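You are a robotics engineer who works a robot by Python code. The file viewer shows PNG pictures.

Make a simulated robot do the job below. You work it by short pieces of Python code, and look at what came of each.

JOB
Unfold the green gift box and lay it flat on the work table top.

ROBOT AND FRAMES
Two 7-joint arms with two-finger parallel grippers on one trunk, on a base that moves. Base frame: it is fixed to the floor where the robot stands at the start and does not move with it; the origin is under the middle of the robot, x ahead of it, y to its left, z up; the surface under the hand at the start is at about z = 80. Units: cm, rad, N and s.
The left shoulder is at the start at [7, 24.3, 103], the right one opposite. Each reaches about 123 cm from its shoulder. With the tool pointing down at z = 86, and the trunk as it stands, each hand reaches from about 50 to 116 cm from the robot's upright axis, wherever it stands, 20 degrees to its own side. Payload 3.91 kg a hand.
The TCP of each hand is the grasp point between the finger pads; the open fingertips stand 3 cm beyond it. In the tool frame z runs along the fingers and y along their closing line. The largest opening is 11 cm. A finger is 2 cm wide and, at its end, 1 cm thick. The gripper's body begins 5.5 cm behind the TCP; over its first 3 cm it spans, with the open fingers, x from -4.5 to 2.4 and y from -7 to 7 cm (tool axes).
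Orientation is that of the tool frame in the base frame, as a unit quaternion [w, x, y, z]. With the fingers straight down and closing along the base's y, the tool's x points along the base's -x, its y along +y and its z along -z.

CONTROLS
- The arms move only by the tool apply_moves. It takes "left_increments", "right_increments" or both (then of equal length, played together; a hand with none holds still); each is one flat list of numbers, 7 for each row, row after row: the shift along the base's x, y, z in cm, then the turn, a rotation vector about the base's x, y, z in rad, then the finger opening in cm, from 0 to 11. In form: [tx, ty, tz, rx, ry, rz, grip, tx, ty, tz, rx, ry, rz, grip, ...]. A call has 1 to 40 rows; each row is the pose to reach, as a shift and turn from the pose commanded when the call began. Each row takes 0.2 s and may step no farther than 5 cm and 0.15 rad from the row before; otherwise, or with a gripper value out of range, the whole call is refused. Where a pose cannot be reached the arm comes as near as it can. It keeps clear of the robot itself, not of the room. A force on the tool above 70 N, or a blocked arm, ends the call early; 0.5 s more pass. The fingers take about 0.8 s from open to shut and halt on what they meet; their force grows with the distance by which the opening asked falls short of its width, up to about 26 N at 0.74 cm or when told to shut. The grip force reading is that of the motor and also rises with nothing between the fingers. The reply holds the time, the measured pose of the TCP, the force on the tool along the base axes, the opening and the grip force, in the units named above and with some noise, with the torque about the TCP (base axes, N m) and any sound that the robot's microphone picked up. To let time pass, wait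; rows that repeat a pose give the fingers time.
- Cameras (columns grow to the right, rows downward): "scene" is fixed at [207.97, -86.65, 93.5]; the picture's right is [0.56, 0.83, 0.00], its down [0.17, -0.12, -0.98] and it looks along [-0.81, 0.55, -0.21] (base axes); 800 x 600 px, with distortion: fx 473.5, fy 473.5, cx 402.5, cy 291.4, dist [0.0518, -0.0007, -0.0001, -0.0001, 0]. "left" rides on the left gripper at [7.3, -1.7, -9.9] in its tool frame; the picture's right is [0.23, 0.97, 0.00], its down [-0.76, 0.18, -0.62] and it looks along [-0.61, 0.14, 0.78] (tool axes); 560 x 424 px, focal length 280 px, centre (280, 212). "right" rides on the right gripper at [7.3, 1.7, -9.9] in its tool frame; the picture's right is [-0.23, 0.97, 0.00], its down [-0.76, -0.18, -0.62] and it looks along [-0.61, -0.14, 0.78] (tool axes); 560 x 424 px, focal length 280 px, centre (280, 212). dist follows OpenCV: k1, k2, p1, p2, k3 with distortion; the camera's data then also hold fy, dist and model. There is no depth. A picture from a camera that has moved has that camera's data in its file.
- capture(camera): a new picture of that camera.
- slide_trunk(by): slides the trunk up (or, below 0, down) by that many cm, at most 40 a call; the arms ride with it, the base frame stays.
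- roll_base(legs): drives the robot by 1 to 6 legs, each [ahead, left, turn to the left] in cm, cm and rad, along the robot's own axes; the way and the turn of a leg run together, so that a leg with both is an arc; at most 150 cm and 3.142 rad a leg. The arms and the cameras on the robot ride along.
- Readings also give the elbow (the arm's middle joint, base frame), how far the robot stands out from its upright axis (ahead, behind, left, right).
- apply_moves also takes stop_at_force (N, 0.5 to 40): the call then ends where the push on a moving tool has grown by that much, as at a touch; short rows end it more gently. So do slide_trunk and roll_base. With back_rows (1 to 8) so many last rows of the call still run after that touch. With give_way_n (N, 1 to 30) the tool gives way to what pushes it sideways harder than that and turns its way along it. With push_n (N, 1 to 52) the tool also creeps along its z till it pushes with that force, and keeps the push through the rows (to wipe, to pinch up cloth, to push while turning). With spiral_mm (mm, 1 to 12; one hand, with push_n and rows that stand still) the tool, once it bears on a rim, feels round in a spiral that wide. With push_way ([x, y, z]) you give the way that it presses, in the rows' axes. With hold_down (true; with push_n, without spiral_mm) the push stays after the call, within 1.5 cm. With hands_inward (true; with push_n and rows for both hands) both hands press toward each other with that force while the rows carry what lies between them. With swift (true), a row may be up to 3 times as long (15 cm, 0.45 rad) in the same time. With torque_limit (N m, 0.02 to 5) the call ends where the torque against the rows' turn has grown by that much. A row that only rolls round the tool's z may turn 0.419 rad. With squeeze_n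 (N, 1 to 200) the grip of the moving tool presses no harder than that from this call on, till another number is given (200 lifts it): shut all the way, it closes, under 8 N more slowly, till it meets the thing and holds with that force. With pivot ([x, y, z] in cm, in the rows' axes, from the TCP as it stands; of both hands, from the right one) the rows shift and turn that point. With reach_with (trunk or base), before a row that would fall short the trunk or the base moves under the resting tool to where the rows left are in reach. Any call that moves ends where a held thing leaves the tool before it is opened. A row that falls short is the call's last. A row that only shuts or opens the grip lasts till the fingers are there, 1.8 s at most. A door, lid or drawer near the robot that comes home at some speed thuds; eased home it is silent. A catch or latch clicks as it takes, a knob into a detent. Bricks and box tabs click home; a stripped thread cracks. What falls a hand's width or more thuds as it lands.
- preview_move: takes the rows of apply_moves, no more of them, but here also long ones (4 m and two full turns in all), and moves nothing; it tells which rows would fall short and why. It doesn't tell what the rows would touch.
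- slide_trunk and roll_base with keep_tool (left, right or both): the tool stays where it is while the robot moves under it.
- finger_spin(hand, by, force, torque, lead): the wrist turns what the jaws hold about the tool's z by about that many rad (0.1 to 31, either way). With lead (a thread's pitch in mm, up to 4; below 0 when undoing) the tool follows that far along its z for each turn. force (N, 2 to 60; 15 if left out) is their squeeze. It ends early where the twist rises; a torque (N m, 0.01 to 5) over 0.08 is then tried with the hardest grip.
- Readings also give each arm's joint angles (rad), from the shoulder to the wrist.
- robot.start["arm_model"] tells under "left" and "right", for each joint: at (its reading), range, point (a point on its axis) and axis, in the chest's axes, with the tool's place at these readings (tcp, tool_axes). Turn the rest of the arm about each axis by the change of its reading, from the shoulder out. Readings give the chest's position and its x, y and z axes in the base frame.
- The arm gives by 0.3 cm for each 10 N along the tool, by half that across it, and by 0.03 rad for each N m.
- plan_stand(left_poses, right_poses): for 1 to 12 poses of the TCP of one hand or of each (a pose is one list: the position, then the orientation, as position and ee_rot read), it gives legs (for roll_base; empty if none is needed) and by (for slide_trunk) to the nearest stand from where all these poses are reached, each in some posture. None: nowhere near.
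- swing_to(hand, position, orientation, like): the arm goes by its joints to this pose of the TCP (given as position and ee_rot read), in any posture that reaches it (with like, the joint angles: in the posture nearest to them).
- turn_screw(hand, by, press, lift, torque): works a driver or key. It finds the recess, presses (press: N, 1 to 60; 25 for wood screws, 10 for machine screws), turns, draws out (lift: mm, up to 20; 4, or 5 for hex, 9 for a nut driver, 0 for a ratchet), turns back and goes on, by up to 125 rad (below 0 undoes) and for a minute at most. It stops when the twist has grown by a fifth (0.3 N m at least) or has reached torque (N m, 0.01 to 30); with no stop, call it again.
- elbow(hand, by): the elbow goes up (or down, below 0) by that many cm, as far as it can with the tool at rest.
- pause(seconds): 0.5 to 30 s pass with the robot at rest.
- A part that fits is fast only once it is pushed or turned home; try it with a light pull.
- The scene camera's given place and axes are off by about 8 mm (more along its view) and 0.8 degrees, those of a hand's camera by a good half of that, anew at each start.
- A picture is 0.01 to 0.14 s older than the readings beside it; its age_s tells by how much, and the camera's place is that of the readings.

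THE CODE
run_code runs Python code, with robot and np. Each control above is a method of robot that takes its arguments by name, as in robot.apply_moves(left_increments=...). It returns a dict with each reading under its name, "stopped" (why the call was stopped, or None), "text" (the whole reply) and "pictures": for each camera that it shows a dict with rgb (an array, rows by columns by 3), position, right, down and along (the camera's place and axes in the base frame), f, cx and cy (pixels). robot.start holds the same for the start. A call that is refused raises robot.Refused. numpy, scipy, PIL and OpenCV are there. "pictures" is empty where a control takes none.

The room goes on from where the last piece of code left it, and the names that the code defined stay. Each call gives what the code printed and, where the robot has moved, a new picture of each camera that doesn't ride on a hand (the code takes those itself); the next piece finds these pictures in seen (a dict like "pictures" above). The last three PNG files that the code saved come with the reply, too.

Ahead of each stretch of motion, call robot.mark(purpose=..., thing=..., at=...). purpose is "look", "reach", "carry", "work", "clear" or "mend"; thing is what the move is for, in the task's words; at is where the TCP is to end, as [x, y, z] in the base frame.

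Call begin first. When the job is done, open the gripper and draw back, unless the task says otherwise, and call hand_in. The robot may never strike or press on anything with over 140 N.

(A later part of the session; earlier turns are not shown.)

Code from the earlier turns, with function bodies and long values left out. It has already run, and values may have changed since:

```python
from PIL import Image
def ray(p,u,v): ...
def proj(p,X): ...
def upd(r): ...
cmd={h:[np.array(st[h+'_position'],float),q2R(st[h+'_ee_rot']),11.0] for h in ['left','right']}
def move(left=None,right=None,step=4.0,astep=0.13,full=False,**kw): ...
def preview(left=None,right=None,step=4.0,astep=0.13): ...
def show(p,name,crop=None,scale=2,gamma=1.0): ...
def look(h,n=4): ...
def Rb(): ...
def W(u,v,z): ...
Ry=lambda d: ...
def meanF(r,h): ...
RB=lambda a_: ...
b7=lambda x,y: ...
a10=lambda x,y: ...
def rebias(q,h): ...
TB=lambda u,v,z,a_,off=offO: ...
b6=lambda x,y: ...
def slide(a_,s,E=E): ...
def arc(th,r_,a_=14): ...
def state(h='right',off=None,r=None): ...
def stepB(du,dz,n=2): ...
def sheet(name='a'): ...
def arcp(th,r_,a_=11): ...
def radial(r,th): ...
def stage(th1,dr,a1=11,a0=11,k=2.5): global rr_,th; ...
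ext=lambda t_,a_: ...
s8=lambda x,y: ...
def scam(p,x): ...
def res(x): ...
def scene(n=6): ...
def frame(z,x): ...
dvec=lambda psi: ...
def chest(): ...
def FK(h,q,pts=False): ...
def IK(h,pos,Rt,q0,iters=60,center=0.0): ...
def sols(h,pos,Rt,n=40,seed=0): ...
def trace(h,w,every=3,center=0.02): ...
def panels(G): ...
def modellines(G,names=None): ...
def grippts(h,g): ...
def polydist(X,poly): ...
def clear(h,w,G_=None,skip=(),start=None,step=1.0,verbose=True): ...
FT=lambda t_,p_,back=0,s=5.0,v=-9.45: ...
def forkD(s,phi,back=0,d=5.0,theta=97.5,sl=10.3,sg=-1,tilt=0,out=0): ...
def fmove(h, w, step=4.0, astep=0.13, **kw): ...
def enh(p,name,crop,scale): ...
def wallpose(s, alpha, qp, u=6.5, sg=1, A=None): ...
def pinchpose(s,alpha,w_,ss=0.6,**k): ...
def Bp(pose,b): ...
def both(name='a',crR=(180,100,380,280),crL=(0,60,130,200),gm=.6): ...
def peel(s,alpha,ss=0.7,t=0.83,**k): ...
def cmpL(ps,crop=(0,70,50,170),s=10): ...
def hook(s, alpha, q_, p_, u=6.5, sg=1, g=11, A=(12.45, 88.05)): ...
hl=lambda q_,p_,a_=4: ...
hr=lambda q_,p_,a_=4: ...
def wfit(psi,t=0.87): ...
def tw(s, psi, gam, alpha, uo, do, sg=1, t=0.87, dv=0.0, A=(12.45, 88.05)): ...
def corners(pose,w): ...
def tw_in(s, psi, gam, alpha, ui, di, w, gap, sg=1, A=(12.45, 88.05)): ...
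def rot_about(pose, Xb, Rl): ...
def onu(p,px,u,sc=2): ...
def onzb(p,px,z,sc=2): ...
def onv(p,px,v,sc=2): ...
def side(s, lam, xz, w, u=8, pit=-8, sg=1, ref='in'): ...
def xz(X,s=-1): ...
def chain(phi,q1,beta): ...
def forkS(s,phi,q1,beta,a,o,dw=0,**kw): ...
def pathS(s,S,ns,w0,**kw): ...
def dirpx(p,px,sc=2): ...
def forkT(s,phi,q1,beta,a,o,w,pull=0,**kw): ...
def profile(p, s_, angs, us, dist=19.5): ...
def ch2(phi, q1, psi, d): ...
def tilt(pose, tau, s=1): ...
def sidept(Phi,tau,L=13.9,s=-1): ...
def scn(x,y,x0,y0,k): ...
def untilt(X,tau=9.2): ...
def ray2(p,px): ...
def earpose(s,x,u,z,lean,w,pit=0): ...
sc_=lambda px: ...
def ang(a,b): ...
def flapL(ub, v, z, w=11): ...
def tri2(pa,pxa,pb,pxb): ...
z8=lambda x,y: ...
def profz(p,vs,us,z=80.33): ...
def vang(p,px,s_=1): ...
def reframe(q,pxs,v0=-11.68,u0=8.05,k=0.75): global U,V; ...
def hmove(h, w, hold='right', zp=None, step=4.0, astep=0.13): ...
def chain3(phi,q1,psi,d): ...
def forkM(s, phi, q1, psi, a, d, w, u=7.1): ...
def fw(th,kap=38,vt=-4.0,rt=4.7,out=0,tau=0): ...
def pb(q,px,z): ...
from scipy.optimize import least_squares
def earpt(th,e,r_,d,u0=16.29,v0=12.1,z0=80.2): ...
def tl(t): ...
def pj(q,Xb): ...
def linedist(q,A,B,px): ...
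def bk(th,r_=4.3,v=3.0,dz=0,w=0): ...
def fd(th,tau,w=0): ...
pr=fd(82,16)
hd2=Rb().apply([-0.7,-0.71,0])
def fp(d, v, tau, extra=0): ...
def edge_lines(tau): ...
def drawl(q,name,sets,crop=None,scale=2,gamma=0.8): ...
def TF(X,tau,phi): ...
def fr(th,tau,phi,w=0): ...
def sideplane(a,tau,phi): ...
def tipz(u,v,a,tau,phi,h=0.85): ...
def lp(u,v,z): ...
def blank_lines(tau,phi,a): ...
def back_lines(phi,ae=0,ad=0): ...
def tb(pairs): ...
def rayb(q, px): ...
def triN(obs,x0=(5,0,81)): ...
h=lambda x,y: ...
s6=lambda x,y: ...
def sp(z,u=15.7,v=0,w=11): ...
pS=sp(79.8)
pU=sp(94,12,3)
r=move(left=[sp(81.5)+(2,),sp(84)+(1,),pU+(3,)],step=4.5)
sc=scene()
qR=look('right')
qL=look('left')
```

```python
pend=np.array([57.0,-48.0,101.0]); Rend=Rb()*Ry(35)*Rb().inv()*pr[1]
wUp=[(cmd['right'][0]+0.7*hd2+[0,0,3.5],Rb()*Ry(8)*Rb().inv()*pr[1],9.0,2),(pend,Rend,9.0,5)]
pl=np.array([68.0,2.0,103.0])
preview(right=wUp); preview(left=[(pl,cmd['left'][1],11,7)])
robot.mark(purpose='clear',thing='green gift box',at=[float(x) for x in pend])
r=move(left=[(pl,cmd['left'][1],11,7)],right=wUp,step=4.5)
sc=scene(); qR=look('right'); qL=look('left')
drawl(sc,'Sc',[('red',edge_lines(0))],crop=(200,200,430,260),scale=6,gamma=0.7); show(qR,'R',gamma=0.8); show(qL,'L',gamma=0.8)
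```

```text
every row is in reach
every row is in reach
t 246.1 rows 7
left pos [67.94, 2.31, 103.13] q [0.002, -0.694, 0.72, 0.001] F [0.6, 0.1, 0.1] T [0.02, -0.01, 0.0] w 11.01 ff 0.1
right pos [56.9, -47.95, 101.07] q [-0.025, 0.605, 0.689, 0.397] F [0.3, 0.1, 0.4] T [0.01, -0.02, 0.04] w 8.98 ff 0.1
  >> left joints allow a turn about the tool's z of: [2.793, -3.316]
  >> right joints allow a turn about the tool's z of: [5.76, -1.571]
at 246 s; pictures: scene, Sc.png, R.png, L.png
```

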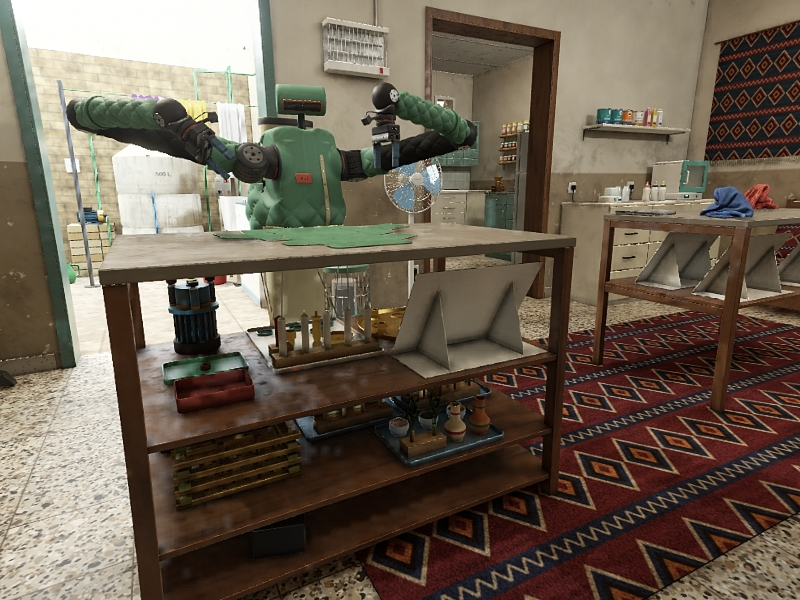

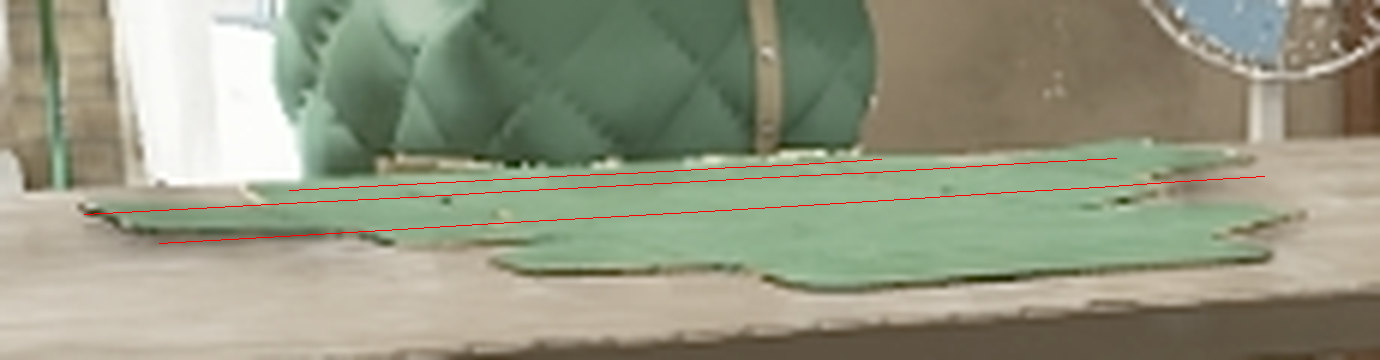

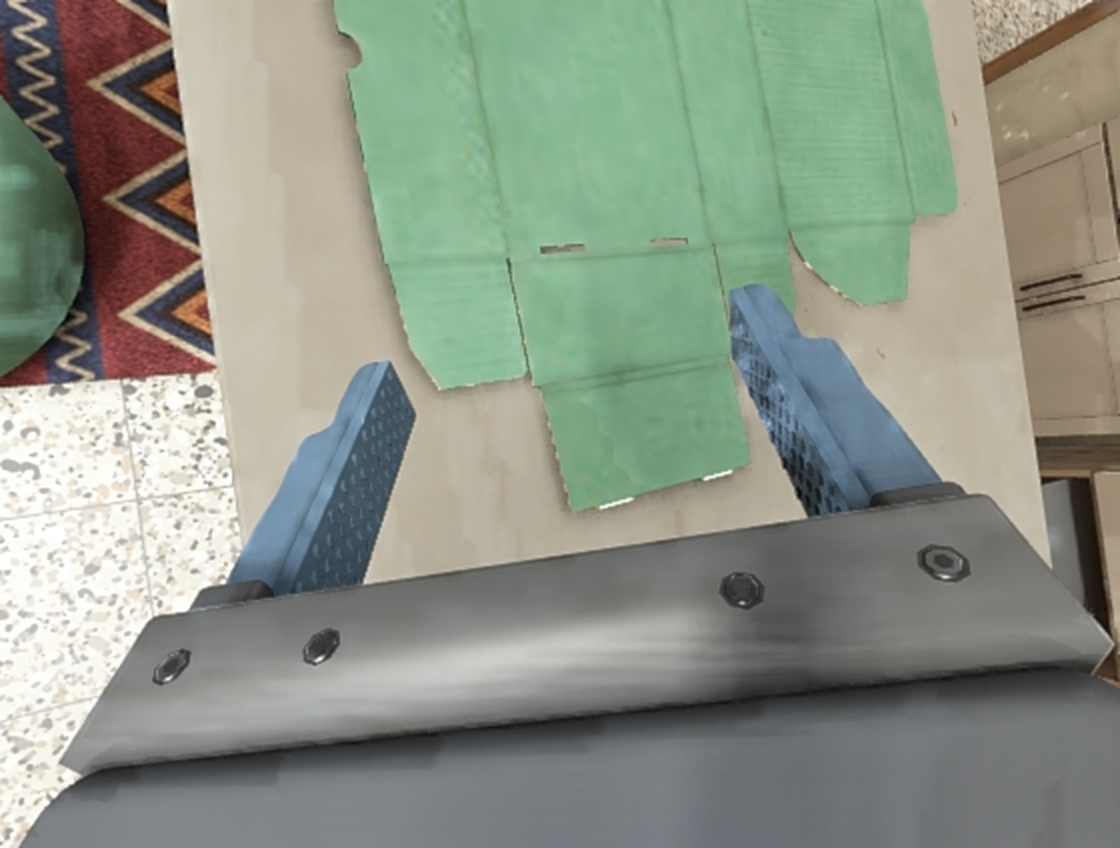

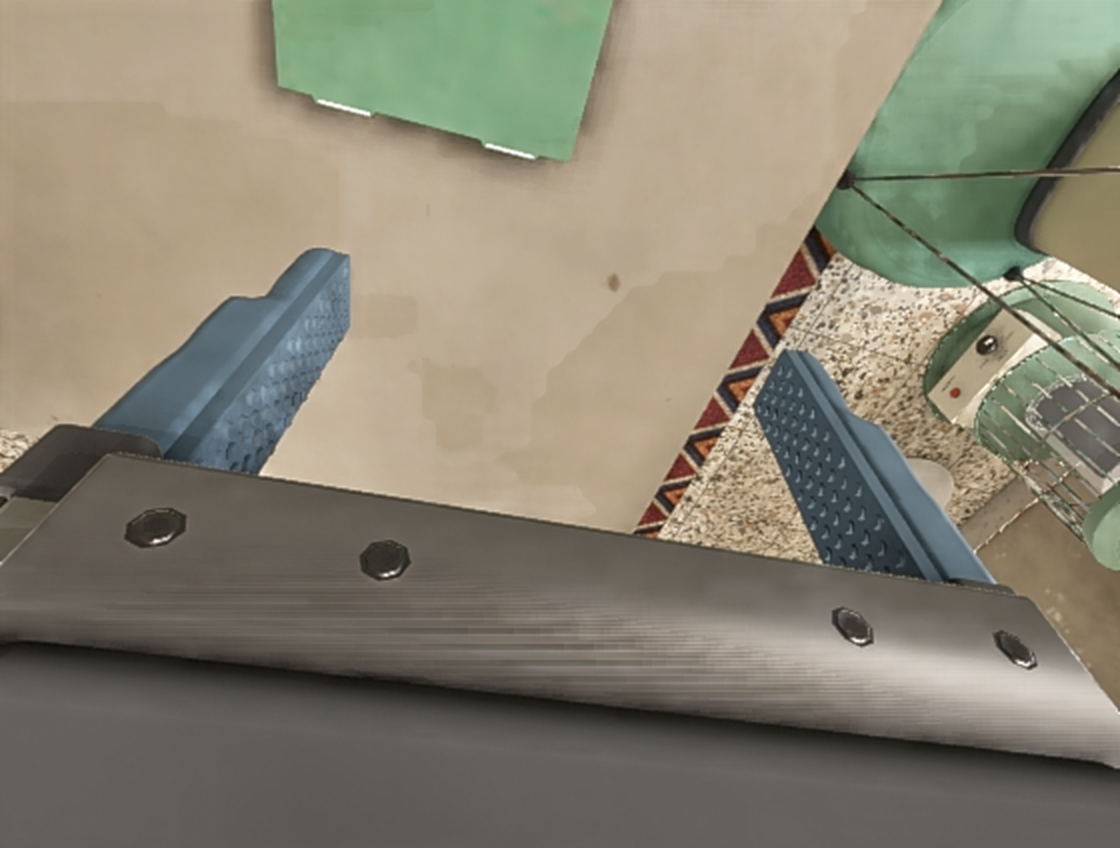

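```python
a0=robot.start['pictures']['scene']['rgb'].astype(float); a1=sc['rgb'].astype(float)
import cv2
d=np.abs(cv2.GaussianBlur(a0,(5,5),0)-cv2.GaussianBlur(a1,(5,5),0)).max(2)
Image.fromarray(np.clip(d*4,0,255).astype(np.uint8)).save('D.png')
print('left tip back',triN([(sc,s6(1252,158)),(qL,h(279,87))],(15,28,81)))
print('left tip front',triN([(sc,s6(1125,143)),(qL,h(569,160))],(1,28,81)))
print('right tip front',triN([(sc,s6(82,204)),(qR,h(573,511))],(1,-28,81)))
```

```text
left tip back (array([15.83, 28.54, 81.5 ]), np.float64(1.7))
left tip front (array([ 1.32, 28.53, 81.27]), np.float64(0.2))
right tip front (array([  0.85, -28.3 ,  80.82]), np.float64(1.4))
at 246 s; pictures: D.png
```

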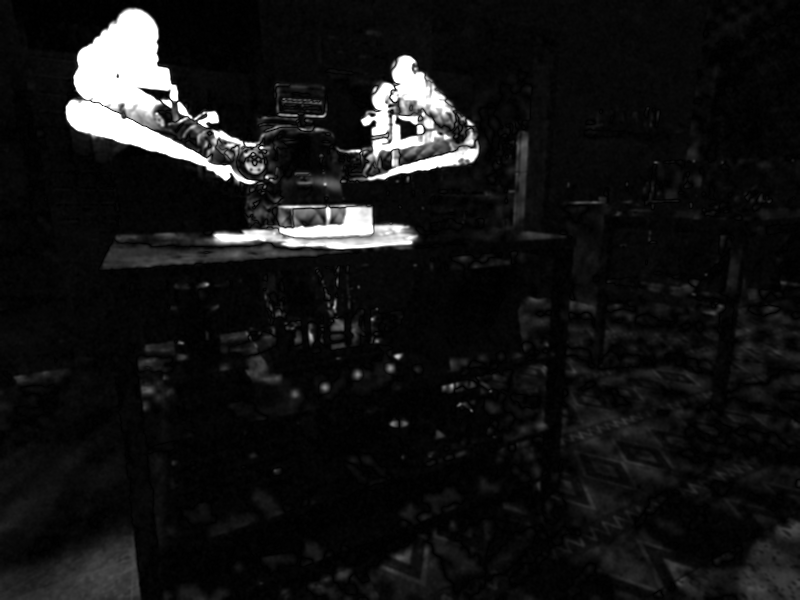

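Request:
hand_in()

```text
Handed in.
```

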